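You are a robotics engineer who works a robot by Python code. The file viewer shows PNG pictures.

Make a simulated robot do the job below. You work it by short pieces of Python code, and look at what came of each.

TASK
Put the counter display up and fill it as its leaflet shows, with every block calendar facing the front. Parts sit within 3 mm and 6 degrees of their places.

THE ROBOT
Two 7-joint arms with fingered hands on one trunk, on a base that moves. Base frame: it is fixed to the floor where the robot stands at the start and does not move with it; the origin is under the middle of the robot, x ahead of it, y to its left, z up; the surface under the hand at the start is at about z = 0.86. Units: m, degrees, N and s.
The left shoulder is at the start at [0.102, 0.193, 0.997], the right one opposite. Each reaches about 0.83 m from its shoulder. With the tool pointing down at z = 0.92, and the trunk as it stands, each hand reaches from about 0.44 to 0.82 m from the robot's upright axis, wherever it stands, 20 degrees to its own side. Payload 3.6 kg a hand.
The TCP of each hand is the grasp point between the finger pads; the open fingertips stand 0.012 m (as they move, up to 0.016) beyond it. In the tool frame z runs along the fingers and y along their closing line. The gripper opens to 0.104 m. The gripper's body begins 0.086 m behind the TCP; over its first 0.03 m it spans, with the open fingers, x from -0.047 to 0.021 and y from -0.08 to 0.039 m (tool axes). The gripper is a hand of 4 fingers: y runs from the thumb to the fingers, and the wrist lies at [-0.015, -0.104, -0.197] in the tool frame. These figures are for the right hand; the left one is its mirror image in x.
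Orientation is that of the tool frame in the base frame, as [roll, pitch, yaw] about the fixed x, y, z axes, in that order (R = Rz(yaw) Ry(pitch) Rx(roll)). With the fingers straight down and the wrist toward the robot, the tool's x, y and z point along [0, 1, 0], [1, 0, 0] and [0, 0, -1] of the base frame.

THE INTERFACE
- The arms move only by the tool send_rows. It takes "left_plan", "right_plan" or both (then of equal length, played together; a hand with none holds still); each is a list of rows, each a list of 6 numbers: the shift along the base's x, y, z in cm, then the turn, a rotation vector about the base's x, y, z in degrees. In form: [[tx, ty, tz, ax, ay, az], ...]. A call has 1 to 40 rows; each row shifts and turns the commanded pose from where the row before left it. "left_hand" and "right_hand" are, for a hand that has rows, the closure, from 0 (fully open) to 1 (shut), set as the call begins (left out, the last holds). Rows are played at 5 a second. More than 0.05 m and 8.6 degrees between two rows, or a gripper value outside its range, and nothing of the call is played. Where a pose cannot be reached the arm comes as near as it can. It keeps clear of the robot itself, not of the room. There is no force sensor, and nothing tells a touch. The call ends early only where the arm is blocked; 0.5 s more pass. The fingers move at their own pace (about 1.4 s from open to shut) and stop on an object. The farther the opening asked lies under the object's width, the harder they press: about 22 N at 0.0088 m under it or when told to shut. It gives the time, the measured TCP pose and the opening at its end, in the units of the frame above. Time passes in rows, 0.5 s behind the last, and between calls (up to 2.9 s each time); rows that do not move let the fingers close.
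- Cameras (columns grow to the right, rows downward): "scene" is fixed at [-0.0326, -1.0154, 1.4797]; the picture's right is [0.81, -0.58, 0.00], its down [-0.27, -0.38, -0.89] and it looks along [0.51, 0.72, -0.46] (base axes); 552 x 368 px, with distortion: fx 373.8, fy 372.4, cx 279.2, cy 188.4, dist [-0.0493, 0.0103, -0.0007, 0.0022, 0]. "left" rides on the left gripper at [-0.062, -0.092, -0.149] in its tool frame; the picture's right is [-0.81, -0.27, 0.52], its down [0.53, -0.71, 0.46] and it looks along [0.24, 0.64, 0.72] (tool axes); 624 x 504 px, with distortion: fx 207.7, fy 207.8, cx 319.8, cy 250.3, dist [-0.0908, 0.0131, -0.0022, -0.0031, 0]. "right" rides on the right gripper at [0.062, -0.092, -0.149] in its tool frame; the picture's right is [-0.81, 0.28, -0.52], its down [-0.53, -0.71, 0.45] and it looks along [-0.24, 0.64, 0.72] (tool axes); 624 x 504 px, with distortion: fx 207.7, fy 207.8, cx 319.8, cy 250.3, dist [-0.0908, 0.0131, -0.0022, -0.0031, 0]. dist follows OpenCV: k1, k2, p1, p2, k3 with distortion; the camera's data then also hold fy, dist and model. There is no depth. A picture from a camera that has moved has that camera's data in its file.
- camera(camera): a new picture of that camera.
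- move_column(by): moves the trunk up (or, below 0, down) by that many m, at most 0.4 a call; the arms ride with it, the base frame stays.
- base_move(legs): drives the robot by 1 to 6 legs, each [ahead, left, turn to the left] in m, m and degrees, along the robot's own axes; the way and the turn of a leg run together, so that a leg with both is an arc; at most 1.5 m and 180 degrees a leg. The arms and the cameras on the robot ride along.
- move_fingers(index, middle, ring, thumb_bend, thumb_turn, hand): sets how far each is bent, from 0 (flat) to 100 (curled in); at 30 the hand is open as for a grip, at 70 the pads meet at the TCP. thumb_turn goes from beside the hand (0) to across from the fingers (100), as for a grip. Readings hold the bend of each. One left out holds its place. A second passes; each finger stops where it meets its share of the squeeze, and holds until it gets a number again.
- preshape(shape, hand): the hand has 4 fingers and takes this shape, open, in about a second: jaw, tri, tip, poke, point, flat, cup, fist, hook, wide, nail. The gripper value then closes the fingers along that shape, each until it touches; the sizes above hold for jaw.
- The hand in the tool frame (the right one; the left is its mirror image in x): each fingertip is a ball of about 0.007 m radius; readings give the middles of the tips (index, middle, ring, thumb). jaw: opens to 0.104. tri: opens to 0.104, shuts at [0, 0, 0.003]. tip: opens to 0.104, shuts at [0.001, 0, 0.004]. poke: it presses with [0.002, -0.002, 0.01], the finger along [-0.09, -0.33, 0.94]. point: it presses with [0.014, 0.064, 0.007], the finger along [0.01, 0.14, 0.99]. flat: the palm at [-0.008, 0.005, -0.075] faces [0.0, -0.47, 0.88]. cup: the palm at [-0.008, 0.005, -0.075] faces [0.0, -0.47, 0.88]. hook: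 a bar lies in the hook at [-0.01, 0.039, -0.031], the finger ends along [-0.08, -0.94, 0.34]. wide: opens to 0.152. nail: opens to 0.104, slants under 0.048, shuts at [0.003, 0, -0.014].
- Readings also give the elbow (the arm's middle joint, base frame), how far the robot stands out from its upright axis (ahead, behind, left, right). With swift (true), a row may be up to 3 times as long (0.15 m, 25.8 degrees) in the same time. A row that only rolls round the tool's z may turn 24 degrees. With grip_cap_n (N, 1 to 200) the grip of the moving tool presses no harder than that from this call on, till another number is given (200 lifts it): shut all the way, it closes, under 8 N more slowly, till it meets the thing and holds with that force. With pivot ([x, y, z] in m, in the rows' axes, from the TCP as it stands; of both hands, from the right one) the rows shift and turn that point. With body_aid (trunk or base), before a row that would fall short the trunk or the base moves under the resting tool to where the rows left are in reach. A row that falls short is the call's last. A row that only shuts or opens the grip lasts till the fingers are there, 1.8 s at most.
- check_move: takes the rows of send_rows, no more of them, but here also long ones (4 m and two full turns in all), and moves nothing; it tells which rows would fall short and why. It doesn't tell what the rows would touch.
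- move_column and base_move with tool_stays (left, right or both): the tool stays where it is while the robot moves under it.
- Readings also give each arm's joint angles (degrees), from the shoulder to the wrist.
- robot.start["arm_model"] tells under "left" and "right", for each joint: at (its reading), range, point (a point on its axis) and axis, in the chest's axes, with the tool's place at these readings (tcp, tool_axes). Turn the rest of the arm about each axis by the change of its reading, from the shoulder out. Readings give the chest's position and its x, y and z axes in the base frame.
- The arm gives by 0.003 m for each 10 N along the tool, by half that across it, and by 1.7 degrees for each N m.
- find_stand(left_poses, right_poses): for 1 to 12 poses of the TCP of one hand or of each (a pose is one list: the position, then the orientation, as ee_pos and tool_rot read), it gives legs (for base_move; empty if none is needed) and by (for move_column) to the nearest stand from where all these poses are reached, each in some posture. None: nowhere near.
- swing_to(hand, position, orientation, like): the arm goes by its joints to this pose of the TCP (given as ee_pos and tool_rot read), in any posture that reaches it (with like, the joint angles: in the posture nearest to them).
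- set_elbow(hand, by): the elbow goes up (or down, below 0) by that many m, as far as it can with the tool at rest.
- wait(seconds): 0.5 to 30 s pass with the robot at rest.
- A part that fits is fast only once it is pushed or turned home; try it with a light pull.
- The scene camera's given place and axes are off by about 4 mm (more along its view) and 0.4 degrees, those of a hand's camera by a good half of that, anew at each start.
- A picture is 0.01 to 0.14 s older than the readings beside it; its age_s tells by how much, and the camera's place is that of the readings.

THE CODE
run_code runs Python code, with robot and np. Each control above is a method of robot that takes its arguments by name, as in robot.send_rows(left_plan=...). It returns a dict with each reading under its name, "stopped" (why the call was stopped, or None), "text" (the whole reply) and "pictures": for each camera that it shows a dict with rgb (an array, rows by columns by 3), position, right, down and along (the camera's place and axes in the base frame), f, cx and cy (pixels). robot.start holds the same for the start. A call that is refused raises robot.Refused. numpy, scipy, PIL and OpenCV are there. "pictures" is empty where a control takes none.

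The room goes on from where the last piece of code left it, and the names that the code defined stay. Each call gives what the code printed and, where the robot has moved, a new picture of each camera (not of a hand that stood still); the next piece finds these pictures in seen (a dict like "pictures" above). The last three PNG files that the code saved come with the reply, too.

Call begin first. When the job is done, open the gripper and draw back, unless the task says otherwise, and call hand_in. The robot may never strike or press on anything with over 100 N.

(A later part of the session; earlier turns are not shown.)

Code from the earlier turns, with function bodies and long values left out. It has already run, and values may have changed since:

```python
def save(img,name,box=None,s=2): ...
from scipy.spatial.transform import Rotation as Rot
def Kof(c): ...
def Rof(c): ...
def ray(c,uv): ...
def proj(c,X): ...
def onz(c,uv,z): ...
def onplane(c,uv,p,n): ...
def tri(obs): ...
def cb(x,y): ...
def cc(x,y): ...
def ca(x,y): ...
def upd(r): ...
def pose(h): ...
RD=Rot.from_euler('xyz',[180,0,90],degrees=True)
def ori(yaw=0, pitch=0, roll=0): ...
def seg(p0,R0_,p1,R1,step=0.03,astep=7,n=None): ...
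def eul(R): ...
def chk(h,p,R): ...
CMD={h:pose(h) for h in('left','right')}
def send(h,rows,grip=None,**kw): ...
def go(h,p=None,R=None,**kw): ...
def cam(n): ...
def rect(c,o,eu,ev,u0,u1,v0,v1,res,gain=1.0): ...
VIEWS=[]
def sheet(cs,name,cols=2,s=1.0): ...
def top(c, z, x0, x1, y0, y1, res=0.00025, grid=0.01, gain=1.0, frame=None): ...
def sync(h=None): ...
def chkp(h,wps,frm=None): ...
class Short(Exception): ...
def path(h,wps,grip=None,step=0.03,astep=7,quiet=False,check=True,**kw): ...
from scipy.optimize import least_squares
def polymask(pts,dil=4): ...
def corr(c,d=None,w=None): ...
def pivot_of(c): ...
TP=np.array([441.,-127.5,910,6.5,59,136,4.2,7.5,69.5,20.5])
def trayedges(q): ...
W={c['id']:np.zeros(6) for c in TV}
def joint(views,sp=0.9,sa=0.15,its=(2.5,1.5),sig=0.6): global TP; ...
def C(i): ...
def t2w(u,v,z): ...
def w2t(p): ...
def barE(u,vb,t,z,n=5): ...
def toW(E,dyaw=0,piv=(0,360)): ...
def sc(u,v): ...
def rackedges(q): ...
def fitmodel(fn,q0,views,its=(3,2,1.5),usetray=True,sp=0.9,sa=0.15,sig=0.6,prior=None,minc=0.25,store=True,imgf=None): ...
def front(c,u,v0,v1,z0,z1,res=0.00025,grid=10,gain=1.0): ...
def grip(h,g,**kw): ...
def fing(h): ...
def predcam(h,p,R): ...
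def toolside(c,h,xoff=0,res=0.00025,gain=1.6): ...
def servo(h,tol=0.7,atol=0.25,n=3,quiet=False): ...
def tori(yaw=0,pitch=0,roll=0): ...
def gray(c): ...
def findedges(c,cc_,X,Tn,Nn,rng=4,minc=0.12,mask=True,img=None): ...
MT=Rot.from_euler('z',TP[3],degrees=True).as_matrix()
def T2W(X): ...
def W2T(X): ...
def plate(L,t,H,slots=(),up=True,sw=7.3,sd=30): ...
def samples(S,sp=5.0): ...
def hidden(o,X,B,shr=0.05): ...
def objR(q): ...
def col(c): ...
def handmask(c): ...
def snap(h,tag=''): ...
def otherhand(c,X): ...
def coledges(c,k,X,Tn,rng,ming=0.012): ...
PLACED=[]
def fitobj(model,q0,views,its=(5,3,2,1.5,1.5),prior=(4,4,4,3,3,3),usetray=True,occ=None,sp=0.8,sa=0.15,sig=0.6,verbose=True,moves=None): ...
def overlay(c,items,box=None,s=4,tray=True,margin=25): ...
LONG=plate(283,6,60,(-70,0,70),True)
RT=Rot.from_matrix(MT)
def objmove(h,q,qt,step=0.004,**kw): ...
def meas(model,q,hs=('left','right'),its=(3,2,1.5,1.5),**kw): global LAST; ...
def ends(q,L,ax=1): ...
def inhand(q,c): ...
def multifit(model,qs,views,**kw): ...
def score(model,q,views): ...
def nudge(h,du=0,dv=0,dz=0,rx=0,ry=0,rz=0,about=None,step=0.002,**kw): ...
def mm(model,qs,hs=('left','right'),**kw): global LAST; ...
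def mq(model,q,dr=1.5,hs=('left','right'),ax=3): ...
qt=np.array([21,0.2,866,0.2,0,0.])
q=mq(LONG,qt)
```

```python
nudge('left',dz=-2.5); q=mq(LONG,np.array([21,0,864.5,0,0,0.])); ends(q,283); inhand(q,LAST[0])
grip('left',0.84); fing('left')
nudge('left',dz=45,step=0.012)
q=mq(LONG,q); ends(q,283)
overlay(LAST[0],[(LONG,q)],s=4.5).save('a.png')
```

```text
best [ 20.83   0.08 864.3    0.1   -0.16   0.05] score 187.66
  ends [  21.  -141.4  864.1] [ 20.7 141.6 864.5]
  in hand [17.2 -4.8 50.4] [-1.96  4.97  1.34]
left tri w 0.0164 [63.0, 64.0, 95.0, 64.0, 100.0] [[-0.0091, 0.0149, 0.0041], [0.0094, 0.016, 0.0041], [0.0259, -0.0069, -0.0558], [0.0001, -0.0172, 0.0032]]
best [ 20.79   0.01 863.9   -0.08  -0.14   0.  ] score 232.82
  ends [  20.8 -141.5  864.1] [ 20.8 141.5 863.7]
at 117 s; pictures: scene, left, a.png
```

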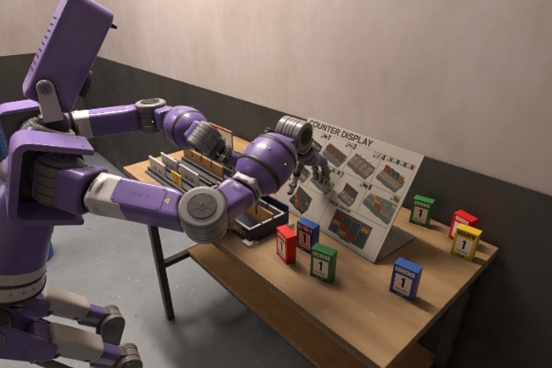

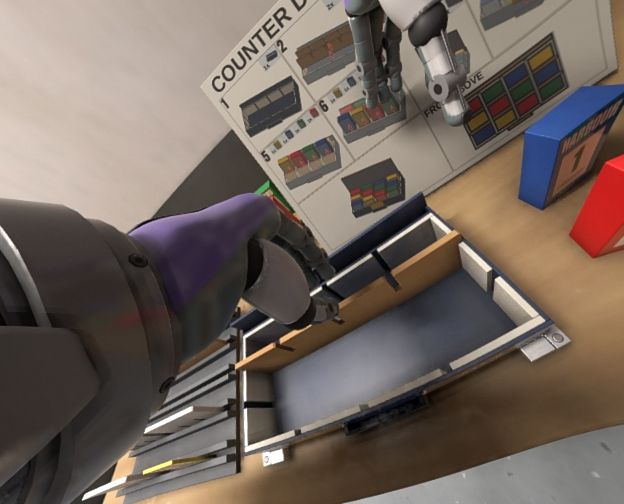

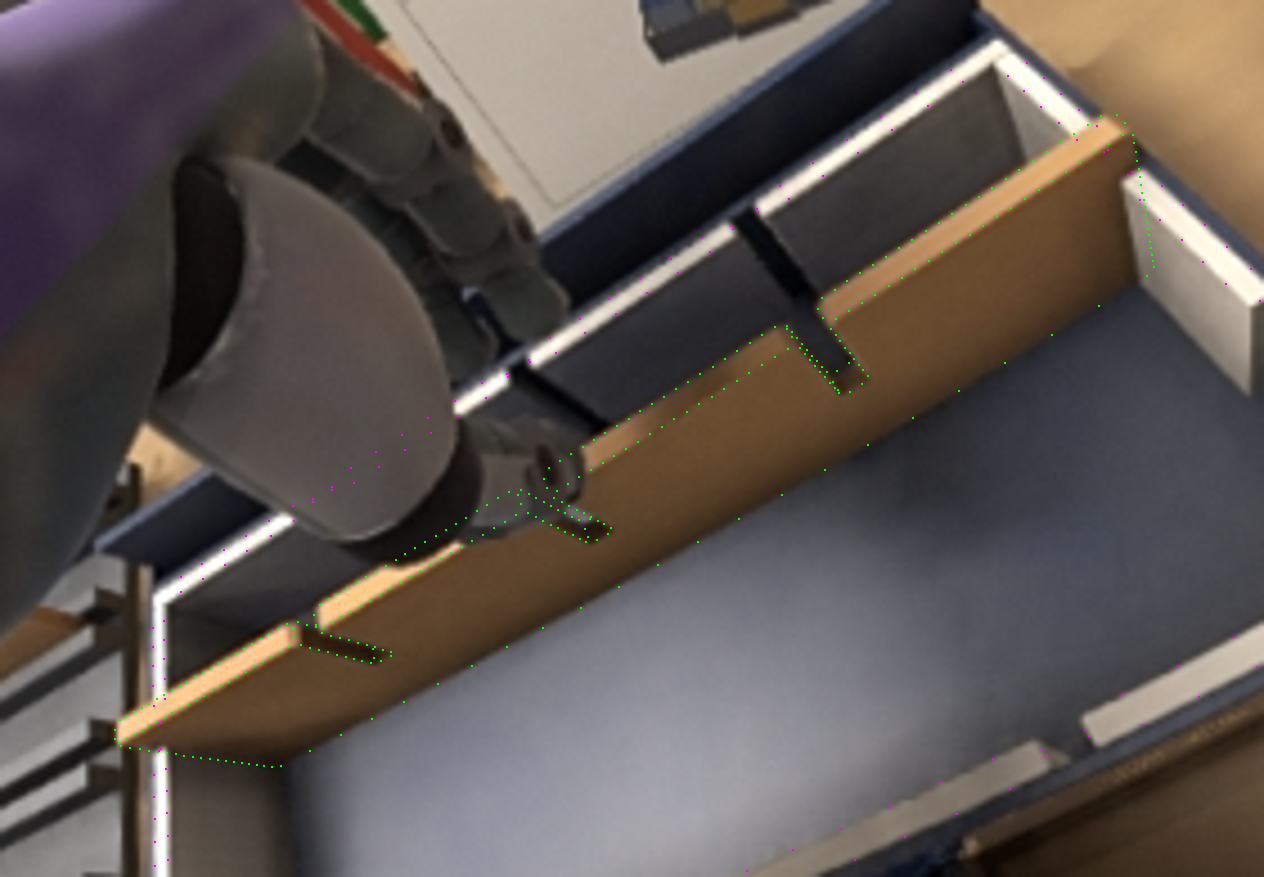

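```python
PLACED+=[(LONG[0][i]+[21,0,864]).tolist() for i in range(len(LONG[0]))]
def fitbox(dims,q0,views,its=(5,3,2,1.5),prior=(5,5,5,2,2,5,5,5,5),occ=(),zmin=None,usetray=True,sp=0.8,sa=0.15,sig=0.6,verbose=True,ming=0.012):
    """dims t,L,H (x,y,z); origin at the middle of the bottom"""
    x=np.r_[q0,dims].astype(float); x0=x.copy(); ws=[W.get(c['id'],np.zeros(6)).copy() for c in views]
    XT,TT,NT=trayedges(TP); XTt=W2T(XT); OB=np.array(PLACED+list(occ)).reshape(-1,2,3)
    for rng in its:
        B,E,_=plate(x[7],x[6],x[8]); U=E[:,:3]/x[6:9]; obs=[];ob2=[]
        for c,w in zip(views,ws):
            k=corr(c,None,w); ot=W2T(k['position']); M=objR(x); oo=(ot-x[:3])@M; Xt=E[:,:3]@M.T+x[:3]; Xw=T2W(Xt)
            v=~hidden(oo,E[:,:3],B)&~hidden(ot,Xt,OB)&~otherhand(c,Xw)
            if zmin: v&=Xt[:,2]>zmin
            vis=np.where(v)[0]
            i,uv,n=coledges(c,k,Xw[vis],E[vis,3:]@M.T@MT.T,rng,ming) if len(vis) else (np.zeros(0,int),np.zeros((0,2)),np.zeros((0,2))); obs.append((vis[i],uv,n))
            vis=np.where(~hidden(oo,(XTt-x[:3])@M,B,-2)&~hidden(ot,XTt,OB,-1.0)&~otherhand(c,XT))[0]
            i,uv,n=findedges(c,k,XT[vis],TT[vis],NT[vis],min(rng,2.5),mask=handmask(c)) if usetray and len(vis) else (np.zeros(0,int),np.zeros((0,2)),np.zeros((0,2))); ob2.append((vis[i],uv,n))
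        def f(y):
            Xw=T2W((U*y[6:9])@objR(y).T+y[:3]); r=[]
            for j,c in enumerate(views):
                w=y[9+6*j:15+6*j]; k=corr(c,None,w); X=np.r_[Xw[obs[j][0]],XT[ob2[j][0]]]
                e=((proj(k,X)-np.r_[obs[j][1],ob2[j][1]])*np.r_[obs[j][2],ob2[j][2]]).sum(1) if len(X) else np.zeros(0)
                s0=0.3 if rng<2.5 else 1.0
                r+=[np.sign(e)*np.sqrt(s0*s0*np.log1p((e/s0)**2))/sig,w[:3]/sp,w[3:]/sa]
            return np.concatenate(r+[(y[:9]-x0)/np.array(prior)])
        s=least_squares(f,np.r_[x,np.concatenate(ws)],x_scale='jac',max_nfev=15); x=s.x[:9]; ws=[s.x[9+6*j:15+6*j] for j in range(len(views))]
    sd=np.sqrt(np.diag(np.linalg.inv(s.jac.T@s.jac)))[:9]
    for c,w in zip(views,ws): W[c['id']]=w
    if verbose: print('x',np.round(x,2),'sd',np.round(sd,2),[(c['id'],len(o[0])) for c,o in zip(views,obs)],'cost/n %.2f'%(s.cost/len(s.fun)))
    return x
_P=PLACED; PLACED=[]
xh=fitbox([5,282,181],[146,360,867,0,0,0],[VIEWS[i] for i in(0,4,6,7,8,11,25,26,27)],zmin=935,prior=(5,5,0.01,0.5,2,2,3,5,5))
PLACED=_P
HEAD=plate(xh[7],xh[6],xh[8]); overlay(VIEWS[27],[(HEAD,xh[:6])],s=4.5).save('a.png'); overlay(VIEWS[7],[(HEAD,xh[:6])],s=5).save('b.png')
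```

```text
x [145.14 360.59 867.    -0.05   0.16  -0.16   5.77 282.3  180.88] sd [0.41 0.4  0.01 0.1  0.16 0.11 0.13 0.72 0.32] [(0, 43), (4, 36), (6, 26), (7, 49), (8, 55), (11, 42), (25, 33), (26, 47), (27, 77)] cost/n 0.04
at 117 s; pictures: a.png, b.png
```

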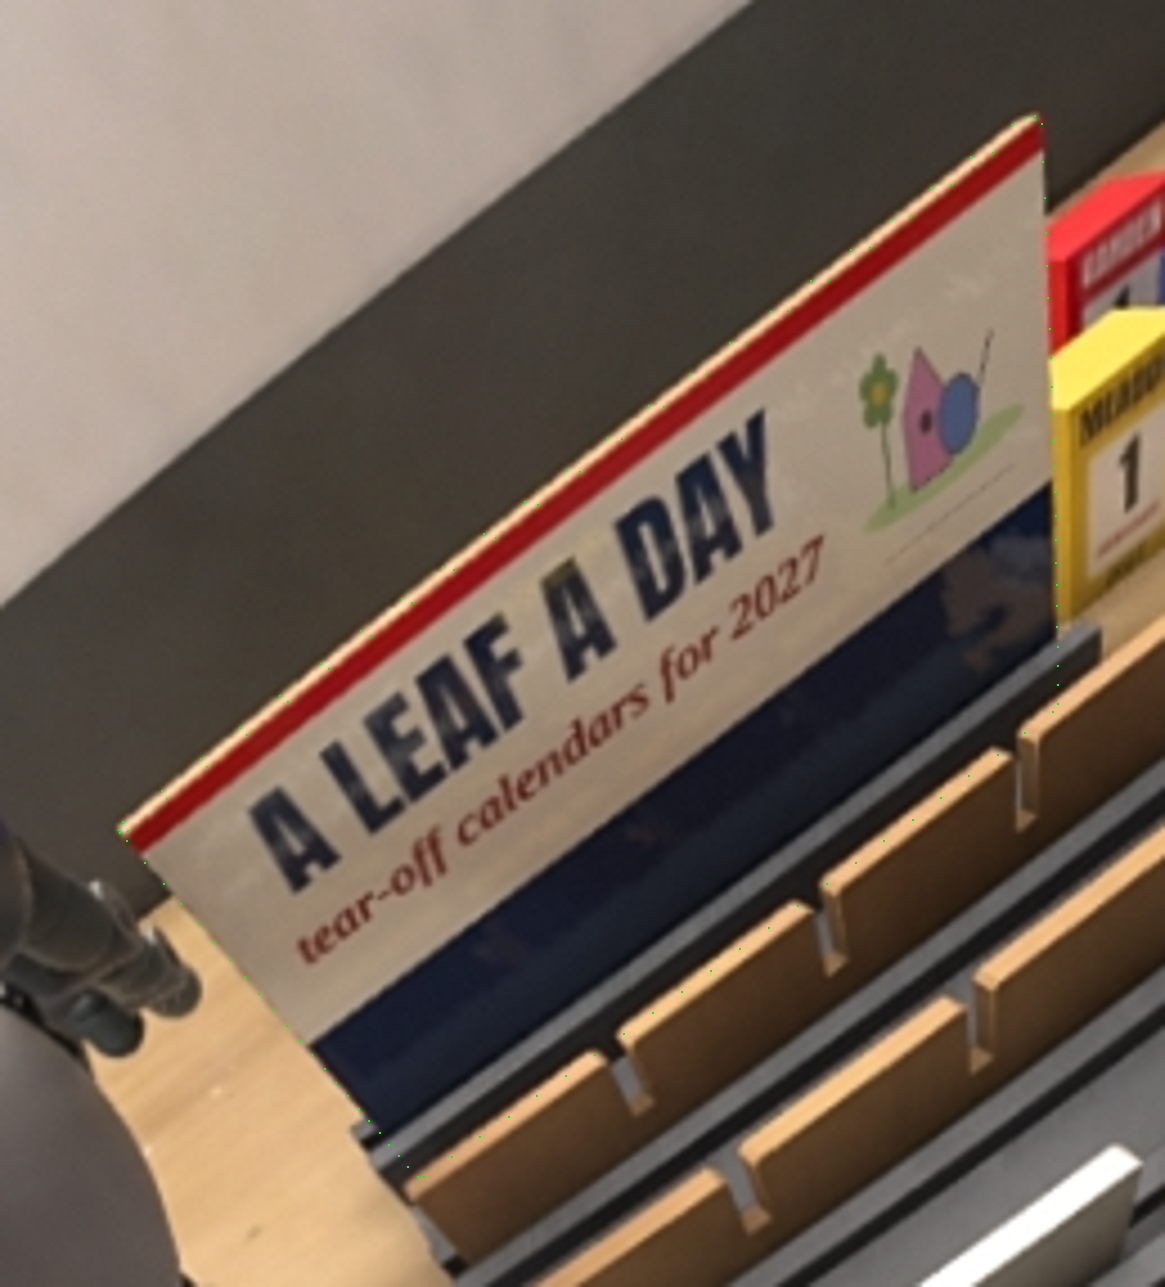

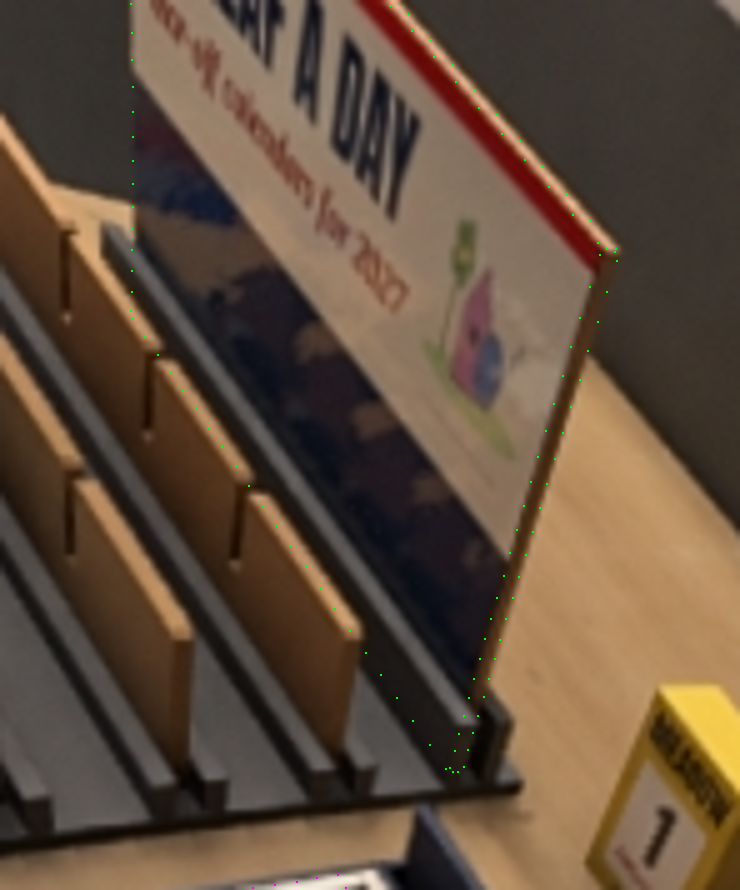

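```python
grip('left',0.87)
path('left',[(t2w(21,-18,1010),None,0.02),(t2w(45,341,1010),tori(0,9)),(t2w(45,342,970),)])
c=snap('left','pre'); qa=fitobj(LONG,[95.9,360,867,0,0,0],[c],prior=(1,1,1,0.3,0.5,0.3),usetray=False)
path('left',[(t2w(94.5,342,955),None,0.015)]); c=snap('left','pre'); qa=fitobj(LONG,[95.9,360,867,0,0,0],[c],prior=(0.3,0.3,0.3,0.1,0.3,0.1),usetray=False)
print('true tcp',w2t(c['tcp']+W[c['id']][:3]*1e-3)); fing('left')
```

```text
left at [0.4486 0.2166 0.9701] [171.2, -0.2, 96.6] err mm [-1.6 -0.3  0.1] deg [ 0.2  0.2 -0. ] w 0.0114 j [119  64 -89 127  46 -76  75]
q [ 96.33 360.44 867.17   0.06  -0.3    0.12] sd [0.67 0.65 0.68 0.18 0.28 0.17] [(73, 133, 0, [-0.2, -0.3, -0.1, -0.0, 0.0, -0.0])] cost/n 0.06
left at [0.4972 0.2206 0.9541] [171.2, -0.2, 96.6] err mm [-2.2 -2.  -0.9] deg [ 0.2  0.2 -0. ] w 0.0114 j [117  59 -89 115  45 -71  71]
q [ 95.9  360.01 867.12  -0.01   0.33   0.02] sd [0.28 0.28 0.28 0.09 0.25 0.09] [(74, 192, 0, [-0.0, -0.0, -0.8, 0.0, -0.1, -0.1])] cost/n 0.11
true tcp [ 92.0485 340.2067 953.2611]
left tri w 0.0114 [64.0, 65.0, 95.0, 66.0, 100.0] [[-0.0075, 0.0141, 0.0038], [0.0095, 0.0124, 0.004], [0.0251, -0.0064, -0.0554], [0.0006, -0.0154, 0.0031]]
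at 122 s; pictures: scene, left
```

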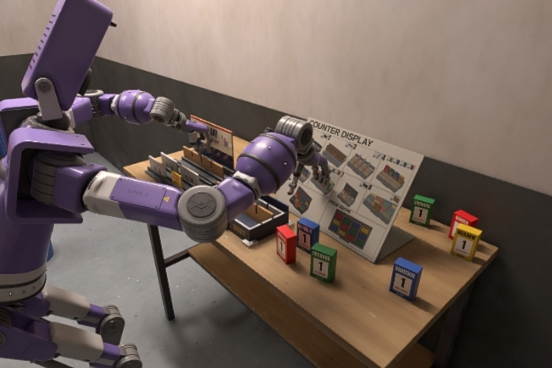

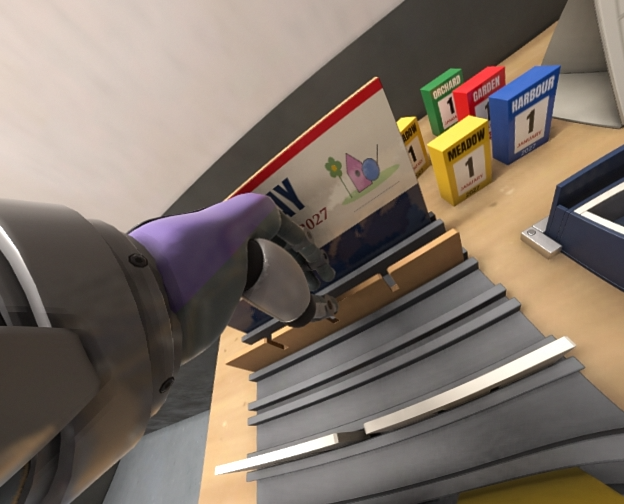

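```python
def resync(c):
    w=W.get(c['id'],np.zeros(6)); CMD[c['hand']]=(c['tcp']+w[:3]*1e-3,Rot.from_rotvec(w[3:],degrees=True)*c['Rt'])
resync(c)
path('left',[(t2w(96,342,942),tori(0,9),0.01),(t2w(96.3,342,918),tori(0,6),0.006)])
grip('left',1.0,grip_cap_n=22); fing('left')
path('left',[(t2w(96,342,940),None,0.005),(t2w(90,342,960),None,0.01),(t2w(60,342,1000),None,0.015)]); fing('left')
path('left',[(t2w(-21,-18,1000),tori(-1.5,5.3),0.025),(t2w(-21,-18,975),None,0.01)])
go('right',[0.535,-0.295,1.0],ori(10,0,10),quiet=True)
q=mm(LONG,[np.array([-21,0,925,0,0,rz]) for rz in(-1.5,0,1.5)]); ends(q,283); inhand(q,LAST[0])
overlay(LAST[0],[(LONG,q)],s=4.5).save('a.png'); overlay(LAST[1],[(LONG,q)],s=5).save('b.png')
```

```text
left at [0.5021 0.2242 0.9202] [173.7, -0.1, 96.6] err mm [0.9 1.4 2.2] deg [ 0.1 -0.3 -0. ] w 0.0115 j [118  58 -93 112  46 -67  71]
left tri w 0.0001 [69.0, 70.0, 96.0, 69.0, 100.0] [[-0.0083, 0.0069, 0.0038], [0.0091, 0.0066, 0.004], [0.0252, -0.007, -0.056], [-0.0008, -0.009, 0.0033]]
left at [0.4645 0.2191 1.0019] [173.5, 0.1, 96.7] err mm [-0.6  0.5  1.9] deg [-0.  -0.5  0.1] w 0.0 j [128  62 -89 121  57 -78  69]
left tri w 0.0 [70.0, 70.0, 100.0, 70.0, 100.0] [[-0.0097, 0.0058, 0.0036], [0.007, 0.0072, 0.0034], [0.0246, -0.0046, -0.0646], [-0.0009, -0.008, 0.0026]]
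left at [ 0.4272 -0.1484  0.9768] [174.4, -0.2, 95.2] err mm [ 1.1 -0.1  1.8] deg [ 0.2 -0.3  0.1] w 0.0011 j [126  -4 -92  92  54 -96 100]
best [-18.9    2.91 922.01   1.3    0.98  -2.58] score 61.9
  ends [ -25.3 -138.4  918.9] [-12.5 144.2 925.2]
  in hand [20.9 -5.  55.3] [ 1.05  6.6  -1.12]
at 133 s; pictures: scene, right, left, a.png, b.png
```

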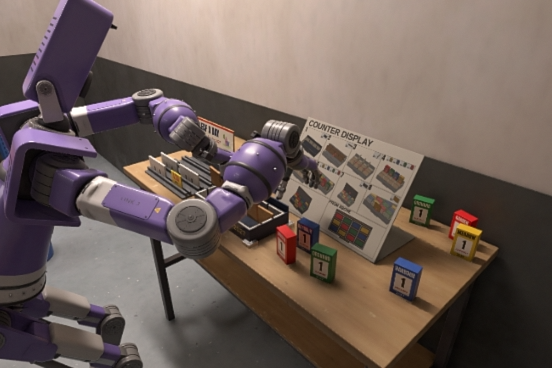

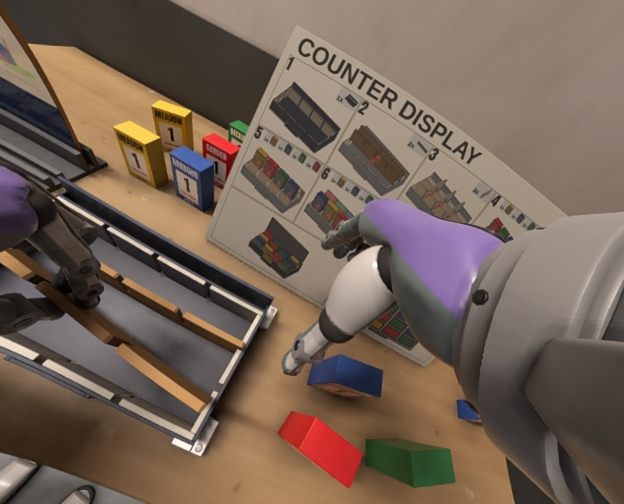

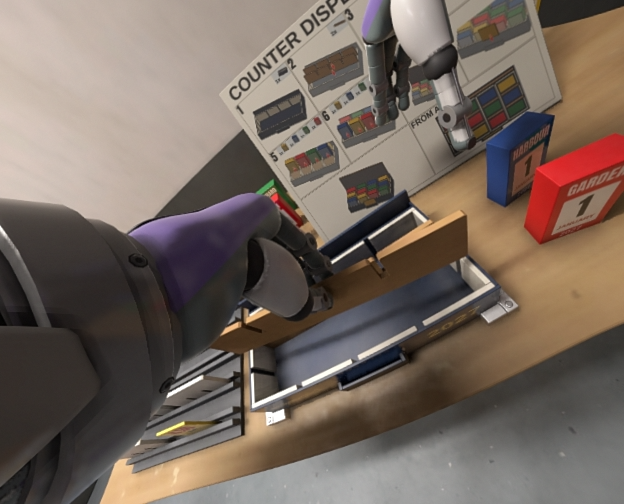

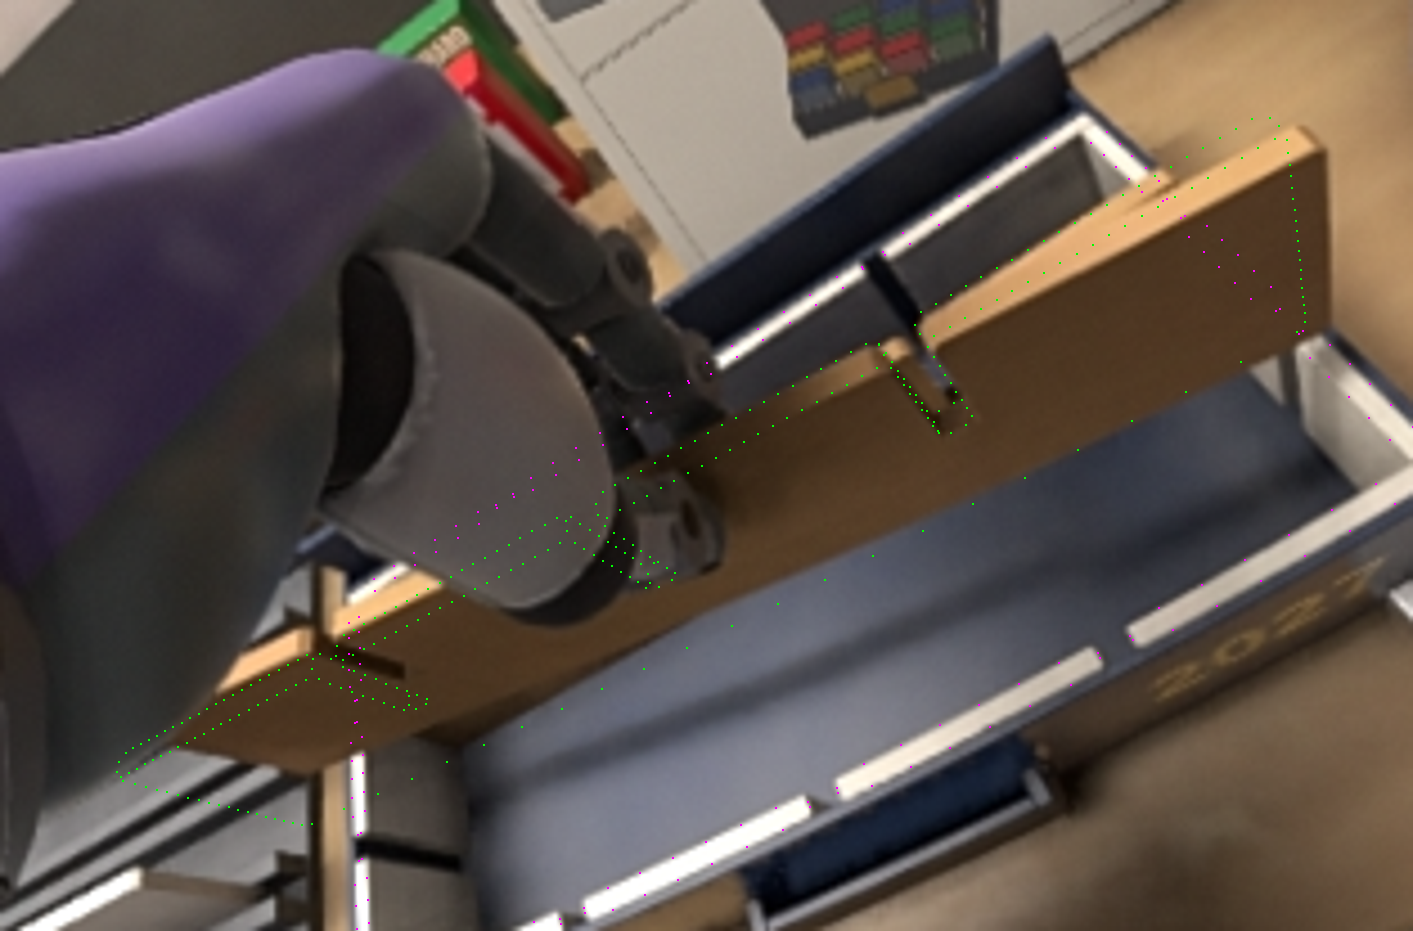

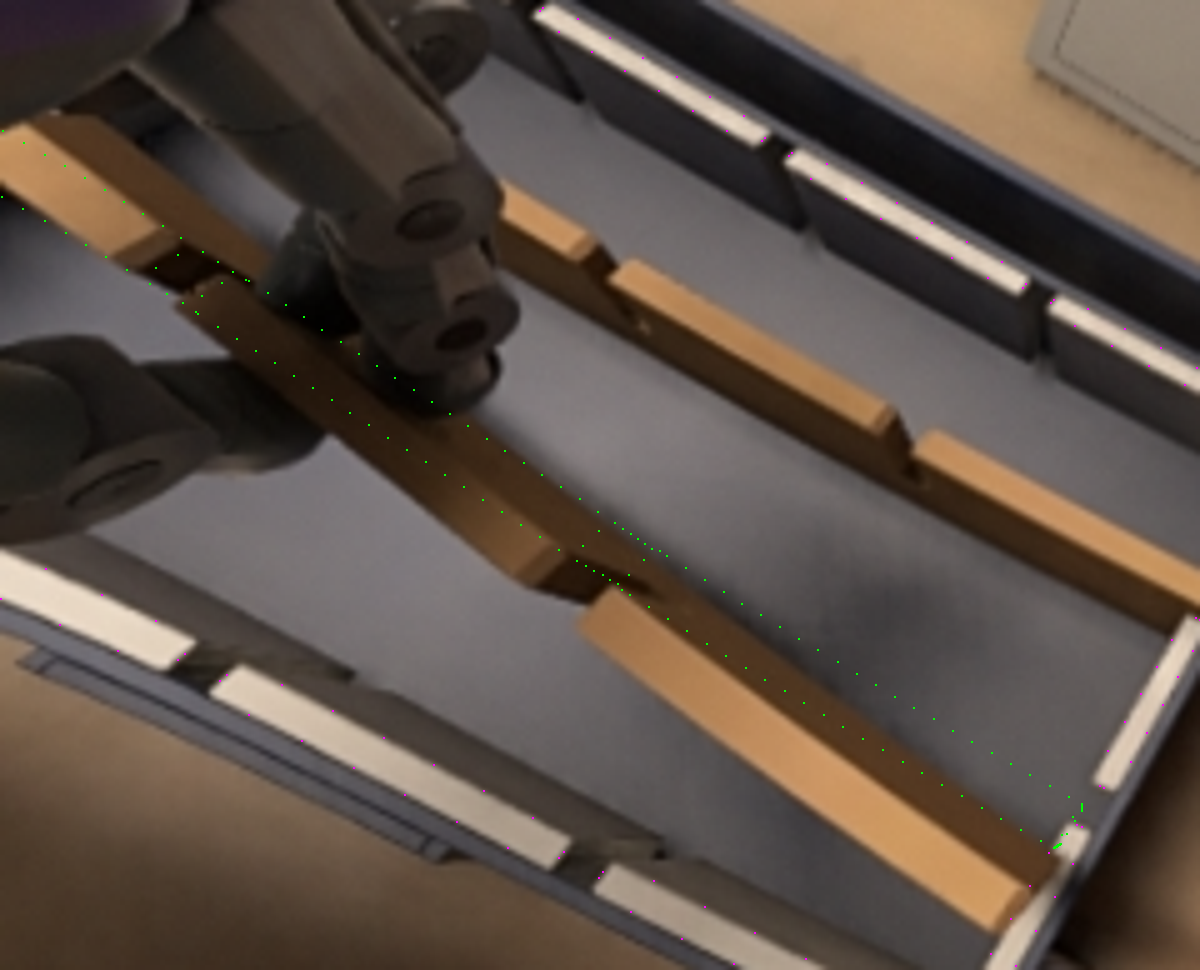

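```python
for c in LAST: W[c['id']]=np.zeros(6)
q=multifit(LONG,[np.array([-17-ry*0.9,0,927,0,ry,rz]) for rz in(-5,-7,-9) for ry in(-4,0)],LAST,its=(6,4,3,2,1.5)); ends(q,283); inhand(q,LAST[0])
overlay(LAST[0],[(LONG,q)],s=4.5).save('a.png'); overlay(LAST[1],[(LONG,q)],s=5).save('b.png')
```

```text
best [-15.46   0.72 926.1    0.19  -2.72  -6.78] score 192.65
  ends [ -32.1 -139.8  925.2] [  1.2 141.2 927. ]
  in hand [19.  -1.1 51.6] [-0.34  2.91 -5.24]
at 133 s; pictures: a.png, b.png
```

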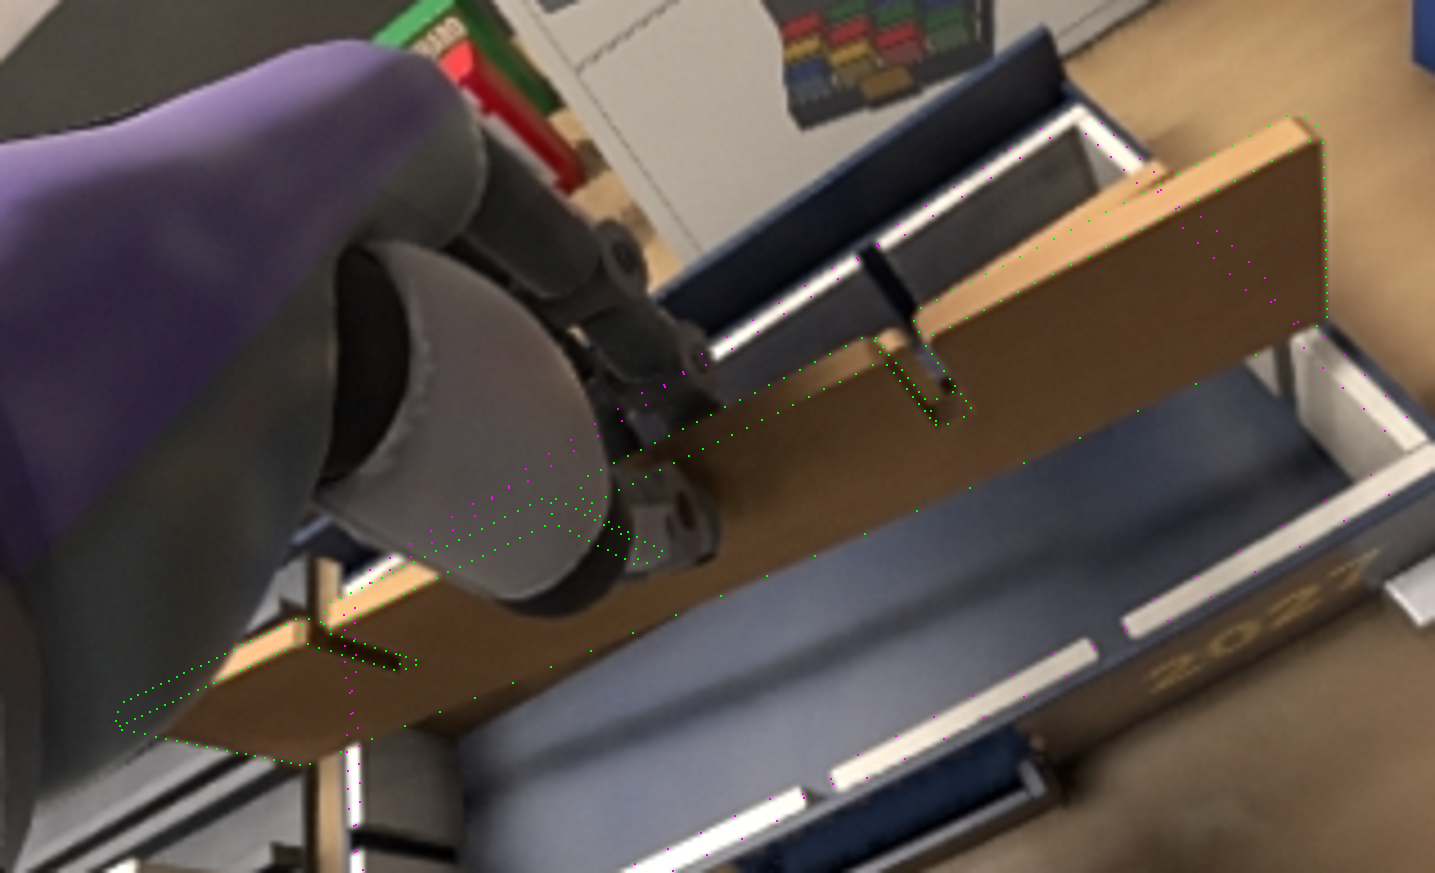

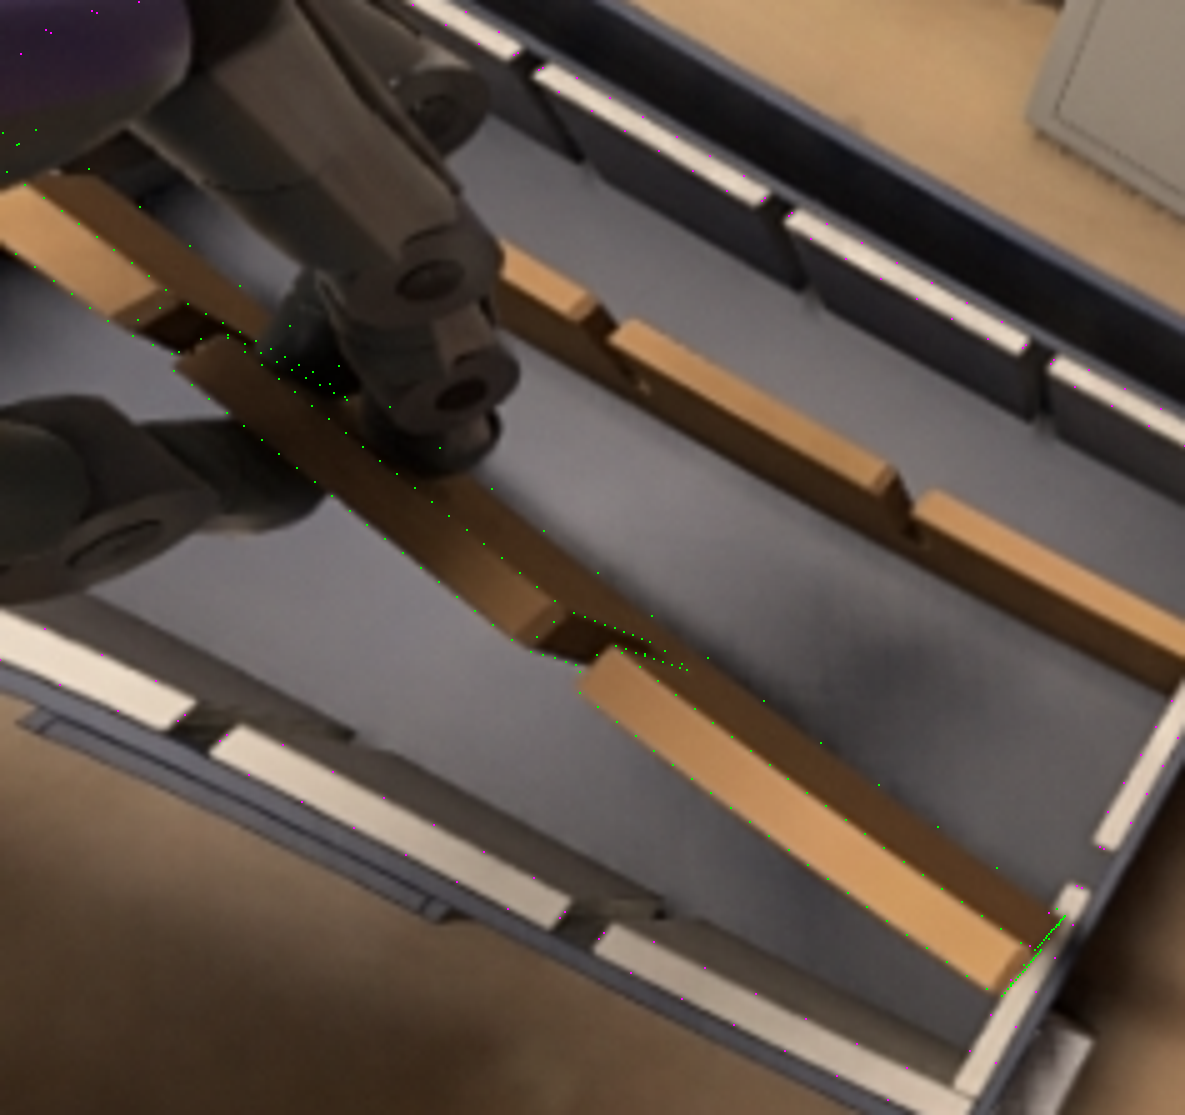

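```python
def align(h,model,q,qt,L,tol=0.55,n=4,hs=('left','right'),gain=0.85):
    qt=np.array(qt,float)
    for i in range(n):
        big=np.abs(qt-q).max()>2
        tgt=qt if big else q+(qt-q)*gain
        objmove(h,q,tgt); q=mq(model,tgt,hs=hs,ax=5,dr=1.0) if big else mm(model,[tgt],hs)
        M=objR(q); Mt=objR(qt); e=np.array([(q[:3]+s*M[:,1]*L/2)-(qt[:3]+s*Mt[:,1]*L/2) for s in(-1,1)])
        ends(q,L)
        if np.abs(e[:,:2]).max()<tol and np.abs(e[:,2]).max()<1.5: break
    inhand(q,LAST[0]); return q
q=align('left',LONG,q,[-21,0,914,0,0,0],283)
```

```text
best [-21.77   0.48 914.23   0.94  -0.06  -0.24] score 171.39
  ends [ -22.4 -141.   911.9] [-21.2 142.  916.6]
best [-20.    -0.64 913.65   0.08  -0.46  -1.24] score 175.49
  ends [ -23.1 -142.1  913.4] [-16.9 140.8 913.9]
best [-20.94  -1.02 914.46   0.19  -0.17   0.24] score 165.16
  ends [ -20.3 -142.5  914. ] [-21.5 140.5 914.9]
best [-20.78  -1.11 913.74  -1.8    1.41   0.49] score 84.17
  ends [ -19.5 -142.5  918.2] [-22.  140.3 909.3]
  in hand [15.4 -2.  50.8] [-0.93  3.81 -5.98]
at 136 s; pictures: scene, left
```

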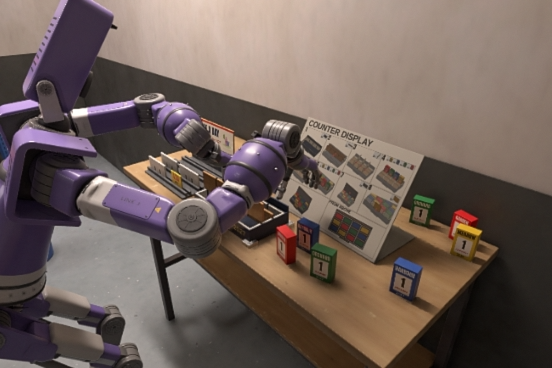

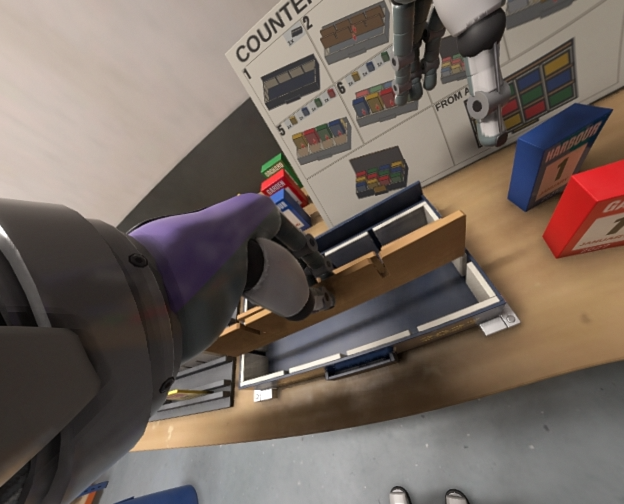

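```python
for c in VIEWS[-10:]:
    if c['hand']=='left': print(c['id'],np.round(w2t(c['tcp']),1),np.round((RT.inv()*c['Rt']*RD.inv()).as_rotvec(degrees=True),2),'cmd',np.round(w2t(c['cmd'][0]),1),np.round((RT.inv()*c['cmd'][1]*RD.inv()).as_rotvec(degrees=True),2),np.round(W[c['id']],2))
for c in LAST: W[c['id']]=np.zeros(6)
q=multifit(LONG,[np.array([-21,0,914,rx,0,rz]) for rz in(-2,-1,0,1) for rx in(-1,1)],LAST,its=(6,4,3,2,1.5)); ends(q,283); inhand(q,LAST[0]); fing('left')
overlay(LAST[0],[(LONG,q)],s=4.5).save('a.png'); overlay(LAST[1],[(LONG,q)],s=5).save('b.png')
```

```text
75 [-20. -18. 977.] [ 0.13 -5.6  -1.41] cmd [-21. -18. 975.] [-0.07 -5.3  -1.5 ] [ 0.06 -0.41  0.41  0.11 -0.03 -0.11]
77 [-21.9 -17.4 964.5] [ 0.24 -2.89  5.39] cmd [-22.  -18.9 963.1] [ 0.02 -2.58  5.28] [ 0.44 -0.73  0.13  0.   -0.04 -0.05]
79 [-20.9 -18.3 963.7] [-0.67 -2.54  5.81] cmd [-21.2 -18.7 963.2] [-0.77 -2.5   5.51] [-0.19  0.91  0.77  0.05 -0.03 -0.15]
81 [-22.2 -18.5 965.2] [-0.67 -2.24  6.51] cmd [-21.4 -18.1 963.5] [-0.8  -2.11  6.57] [ 0.73 -0.44 -0.28  0.07  0.05 -0.26]
83 [-20.  -16.4 964.9] [-0.87 -2.26  6.61] cmd [-21.4 -17.1 963.2] [-0.96 -1.96  6.37] [ 0.8   0.86 -0.07  0.1  -0.03 -0.09]
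best [-20.6    1.51 914.67   1.01  -0.35   2.8 ] score 171.5
  ends [ -13.7 -139.8  912.2] [-27.5 142.8 917.1]
  in hand [18.1 -1.5 49.8] [ 1.79  1.99 -3.74]
left tri w 0.0 [70.0, 70.0, 100.0, 70.0, 100.0] [[-0.0098, 0.0059, 0.0035], [0.0084, 0.007, 0.0034], [0.0246, -0.0046, -0.0646], [0.0006, -0.0101, 0.0028]]
at 136 s; pictures: a.png, b.png
```

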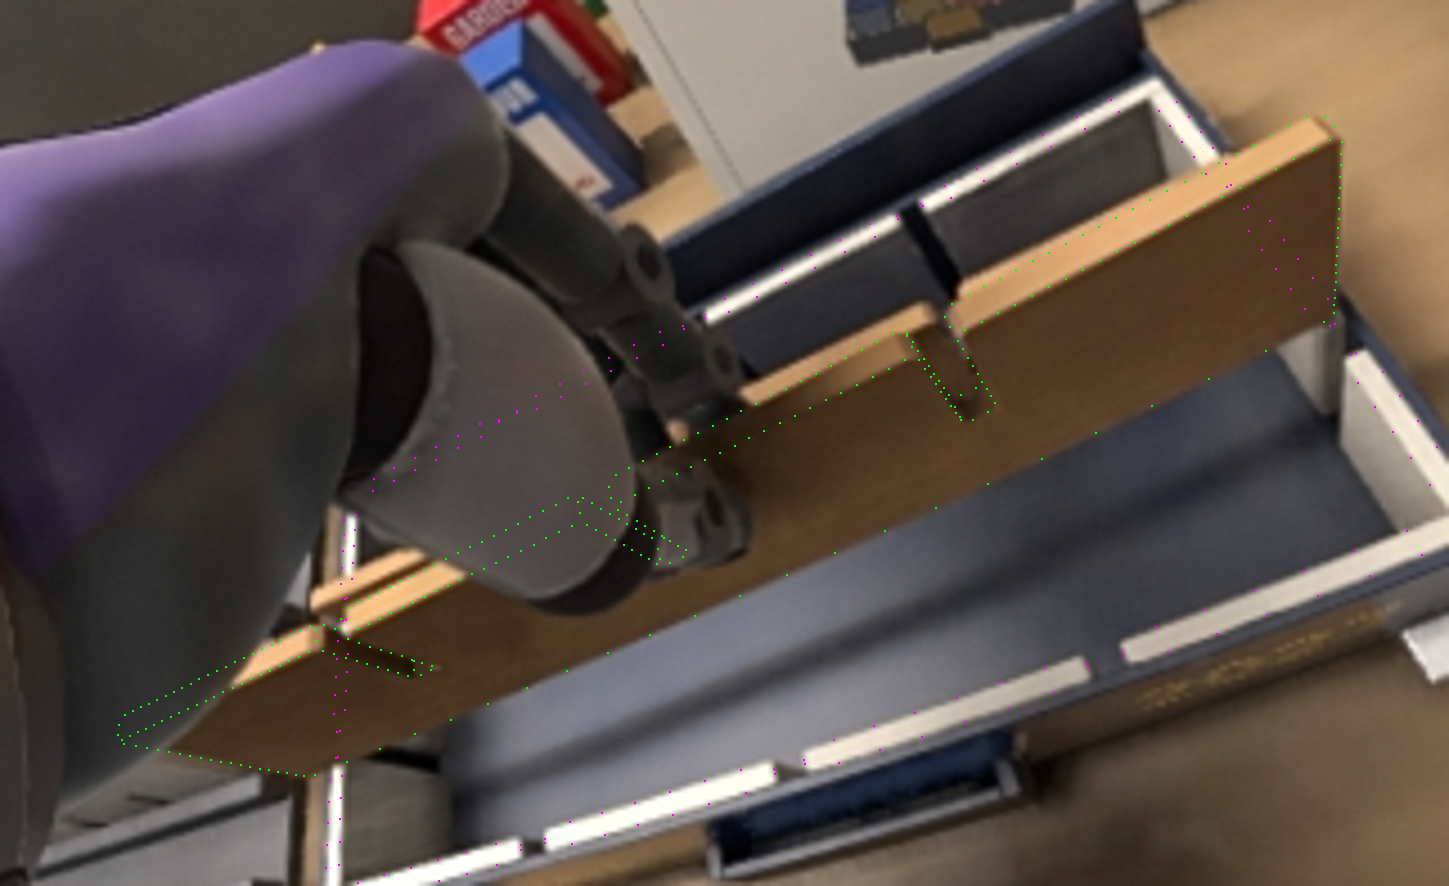

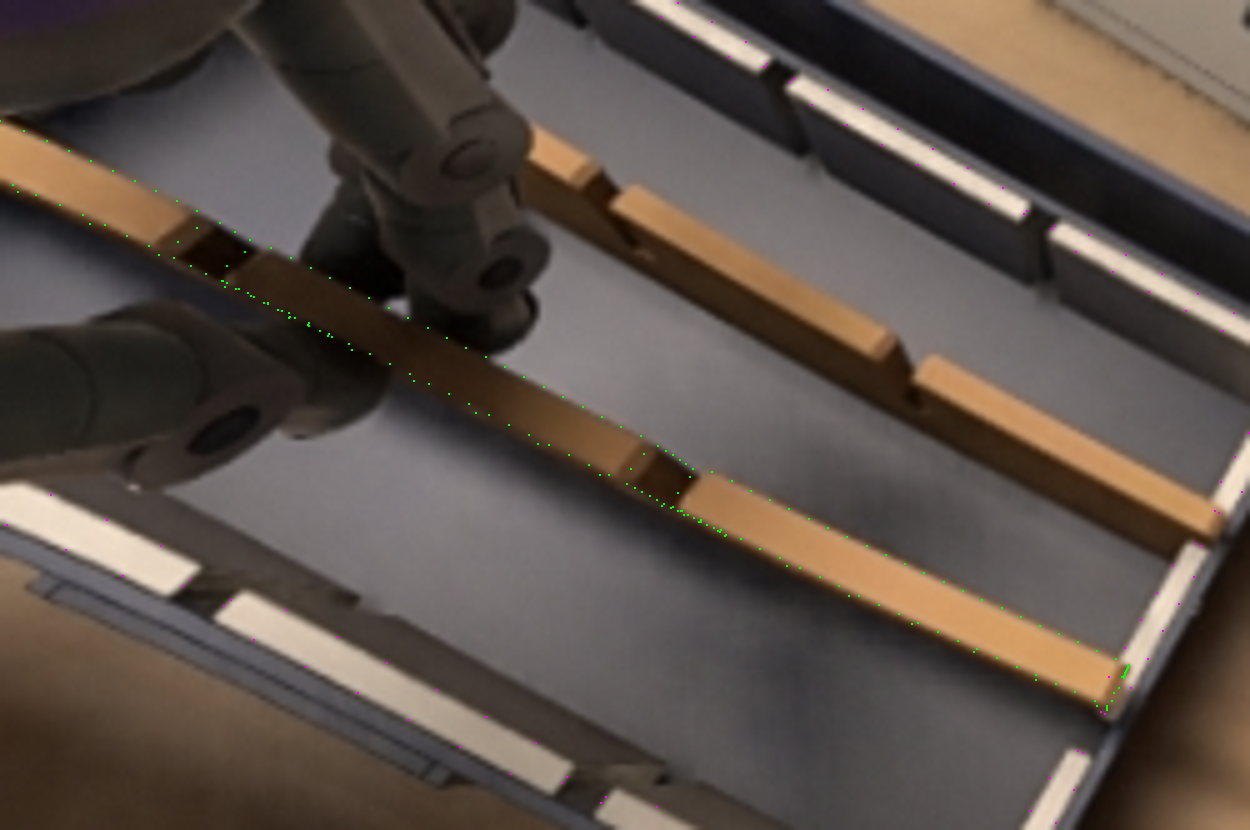

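```python
def mw(model,q,hs=('left','right'),d=((5,1.5),(5,-1.5),(5,3.5),(5,-3.5)),good=None):
    global LAST
    LAST=[snap(h,'ins') for h in hs]
    q1=fitobj(model,q,LAST,its=(4,3,2,1.5),verbose=False); s=score(model,q1,LAST)
    if good and s>good: print('fit ',np.round(q1,2),'score',round(s)); return q1
    for c in LAST: W[c['id']]=np.zeros(6)
    qs=[q]
    for ax,v in d: x=np.array(q,float); x[ax]+=v; qs.append(x)
    return multifit(model,qs,LAST,its=(5,3,2,1.5))
nudge('left',dz=5,grip_cap_n=14); q=q+[0,0,5,0,0,0]
for i in range(4):
    upd(robot.wait(seconds=1.0)); q=mw(LONG,q,good=160); inhand(q,LAST[0]); fing('left')
```

```text
best [-22.31   0.27 919.27   0.69  -1.94   8.95] score 201.17
  in hand [17.2 -0.9 50.7] [ 1.65 -0.03  2.46]
left tri w 0.0003 [69.0, 71.0, 100.0, 70.0, 100.0] [[-0.01, 0.0067, 0.0039], [0.009, 0.006, 0.0018], [0.0246, -0.0046, -0.0646], [-0.0014, -0.0094, 0.0026]]
fit  [-22.82   1.72 919.46   1.97  -1.62   9.43] score 196
  in hand [18.6 -1.2 50.5] [2.98 0.22 2.94]
left tri w 0.0 [69.0, 71.0, 100.0, 70.0, 100.0] [[-0.0093, 0.007, 0.0047], [0.009, 0.006, 0.0018], [0.0246, -0.0046, -0.0646], [-0.0001, -0.0093, 0.0021]]
fit  [-22.83   1.73 919.47   1.98  -1.62   9.42] score 195
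  in hand [18.7 -1.2 50.5] [2.97 0.22 2.92]
left tri w 0.0 [69.0, 71.0, 100.0, 70.0, 100.0] [[-0.0093, 0.007, 0.0047], [0.009, 0.006, 0.0018], [0.0246, -0.0046, -0.0646], [-0.0001, -0.0093, 0.0021]]
fit  [-22.78   1.32 919.25   1.23  -1.28   8.66] score 192
  in hand [18.3 -1.2 50.7] [2.23 0.59 2.18]
left tri w 0.0 [69.0, 71.0, 100.0, 70.0, 100.0] [[-0.0088, 0.0068, 0.0034], [0.009, 0.006, 0.0018], [0.0246, -0.0046, -0.0646], [-0.0001, -0.0093, 0.0021]]
at 141 s; pictures: scene, left
```

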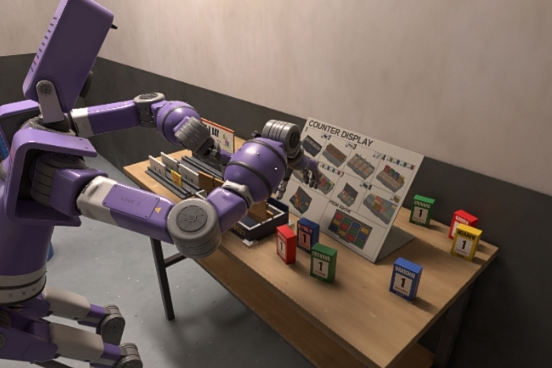

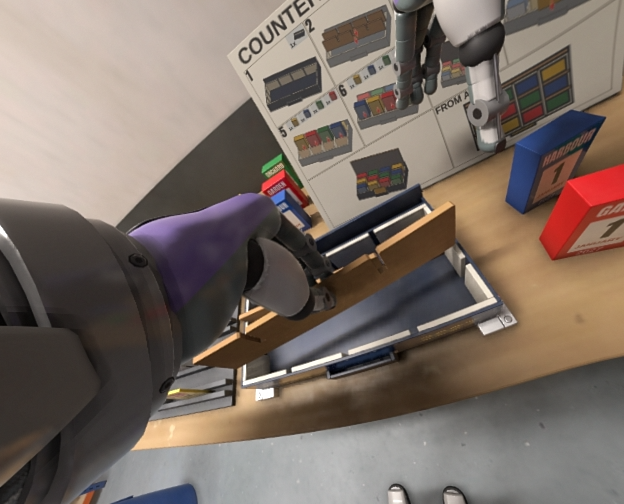

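```python
def align(h,model,q,qt,L,tol=0.6,n=4,hs=('left','right'),gain=0.85,good=150):
    qt=np.array(qt,float)
    for i in range(n):
        big=np.abs(qt-q).max()>2
        tgt=qt if big else q+(qt-q)*gain
        objmove(h,q,tgt); q=mw(model,tgt,hs,good=good)
        M=objR(q); Mt=objR(qt); e=np.array([(q[:3]+s*M[:,1]*L/2)-(qt[:3]+s*Mt[:,1]*L/2) for s in(-1,1)])
        ends(q,L); inhand(q,LAST[0])
        if score(model,q,LAST)<good*0.8: print('poor fit'); break
        if np.abs(e[:,:2]).max()<tol and np.abs(e[:,2]).max()<1.5: break
    return q
q=align('left',LONG,q,[-21,0.3,914.5,0.5,0,0],283)
```

```text
fit  [-20.44   1.51 913.76   0.74  -0.36  -0.1 ] score 189
  ends [ -20.7 -140.   911.9] [-20.2 143.  915.6]
  in hand [20.4 -1.1 51.7] [2.24 0.36 1.95]
fit  [-20.12  -0.15 915.28   0.18   0.09  -0.17] score 183
  ends [ -20.5 -141.6  914.9] [-19.7 141.3 915.7]
  in hand [20.7  1.  51.1] [2.18 0.47 1.97]
best [-22.11   0.48 913.81   0.8    0.08  -0.15] score 195.45
  ends [ -22.5 -141.   911.8] [-21.7 142.  915.8]
  in hand [18.9 -2.7 52.1] [2.02 0.46 1.86]
fit  [-21.81   0.52 913.96   0.52   0.15  -0.16] score 189
  ends [ -22.2 -141.   912.7] [-21.4 142.  915.2]
  in hand [21.1 -1.9 50.2] [2.19 0.45 1.94]
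at 143 s; pictures: scene, left
```

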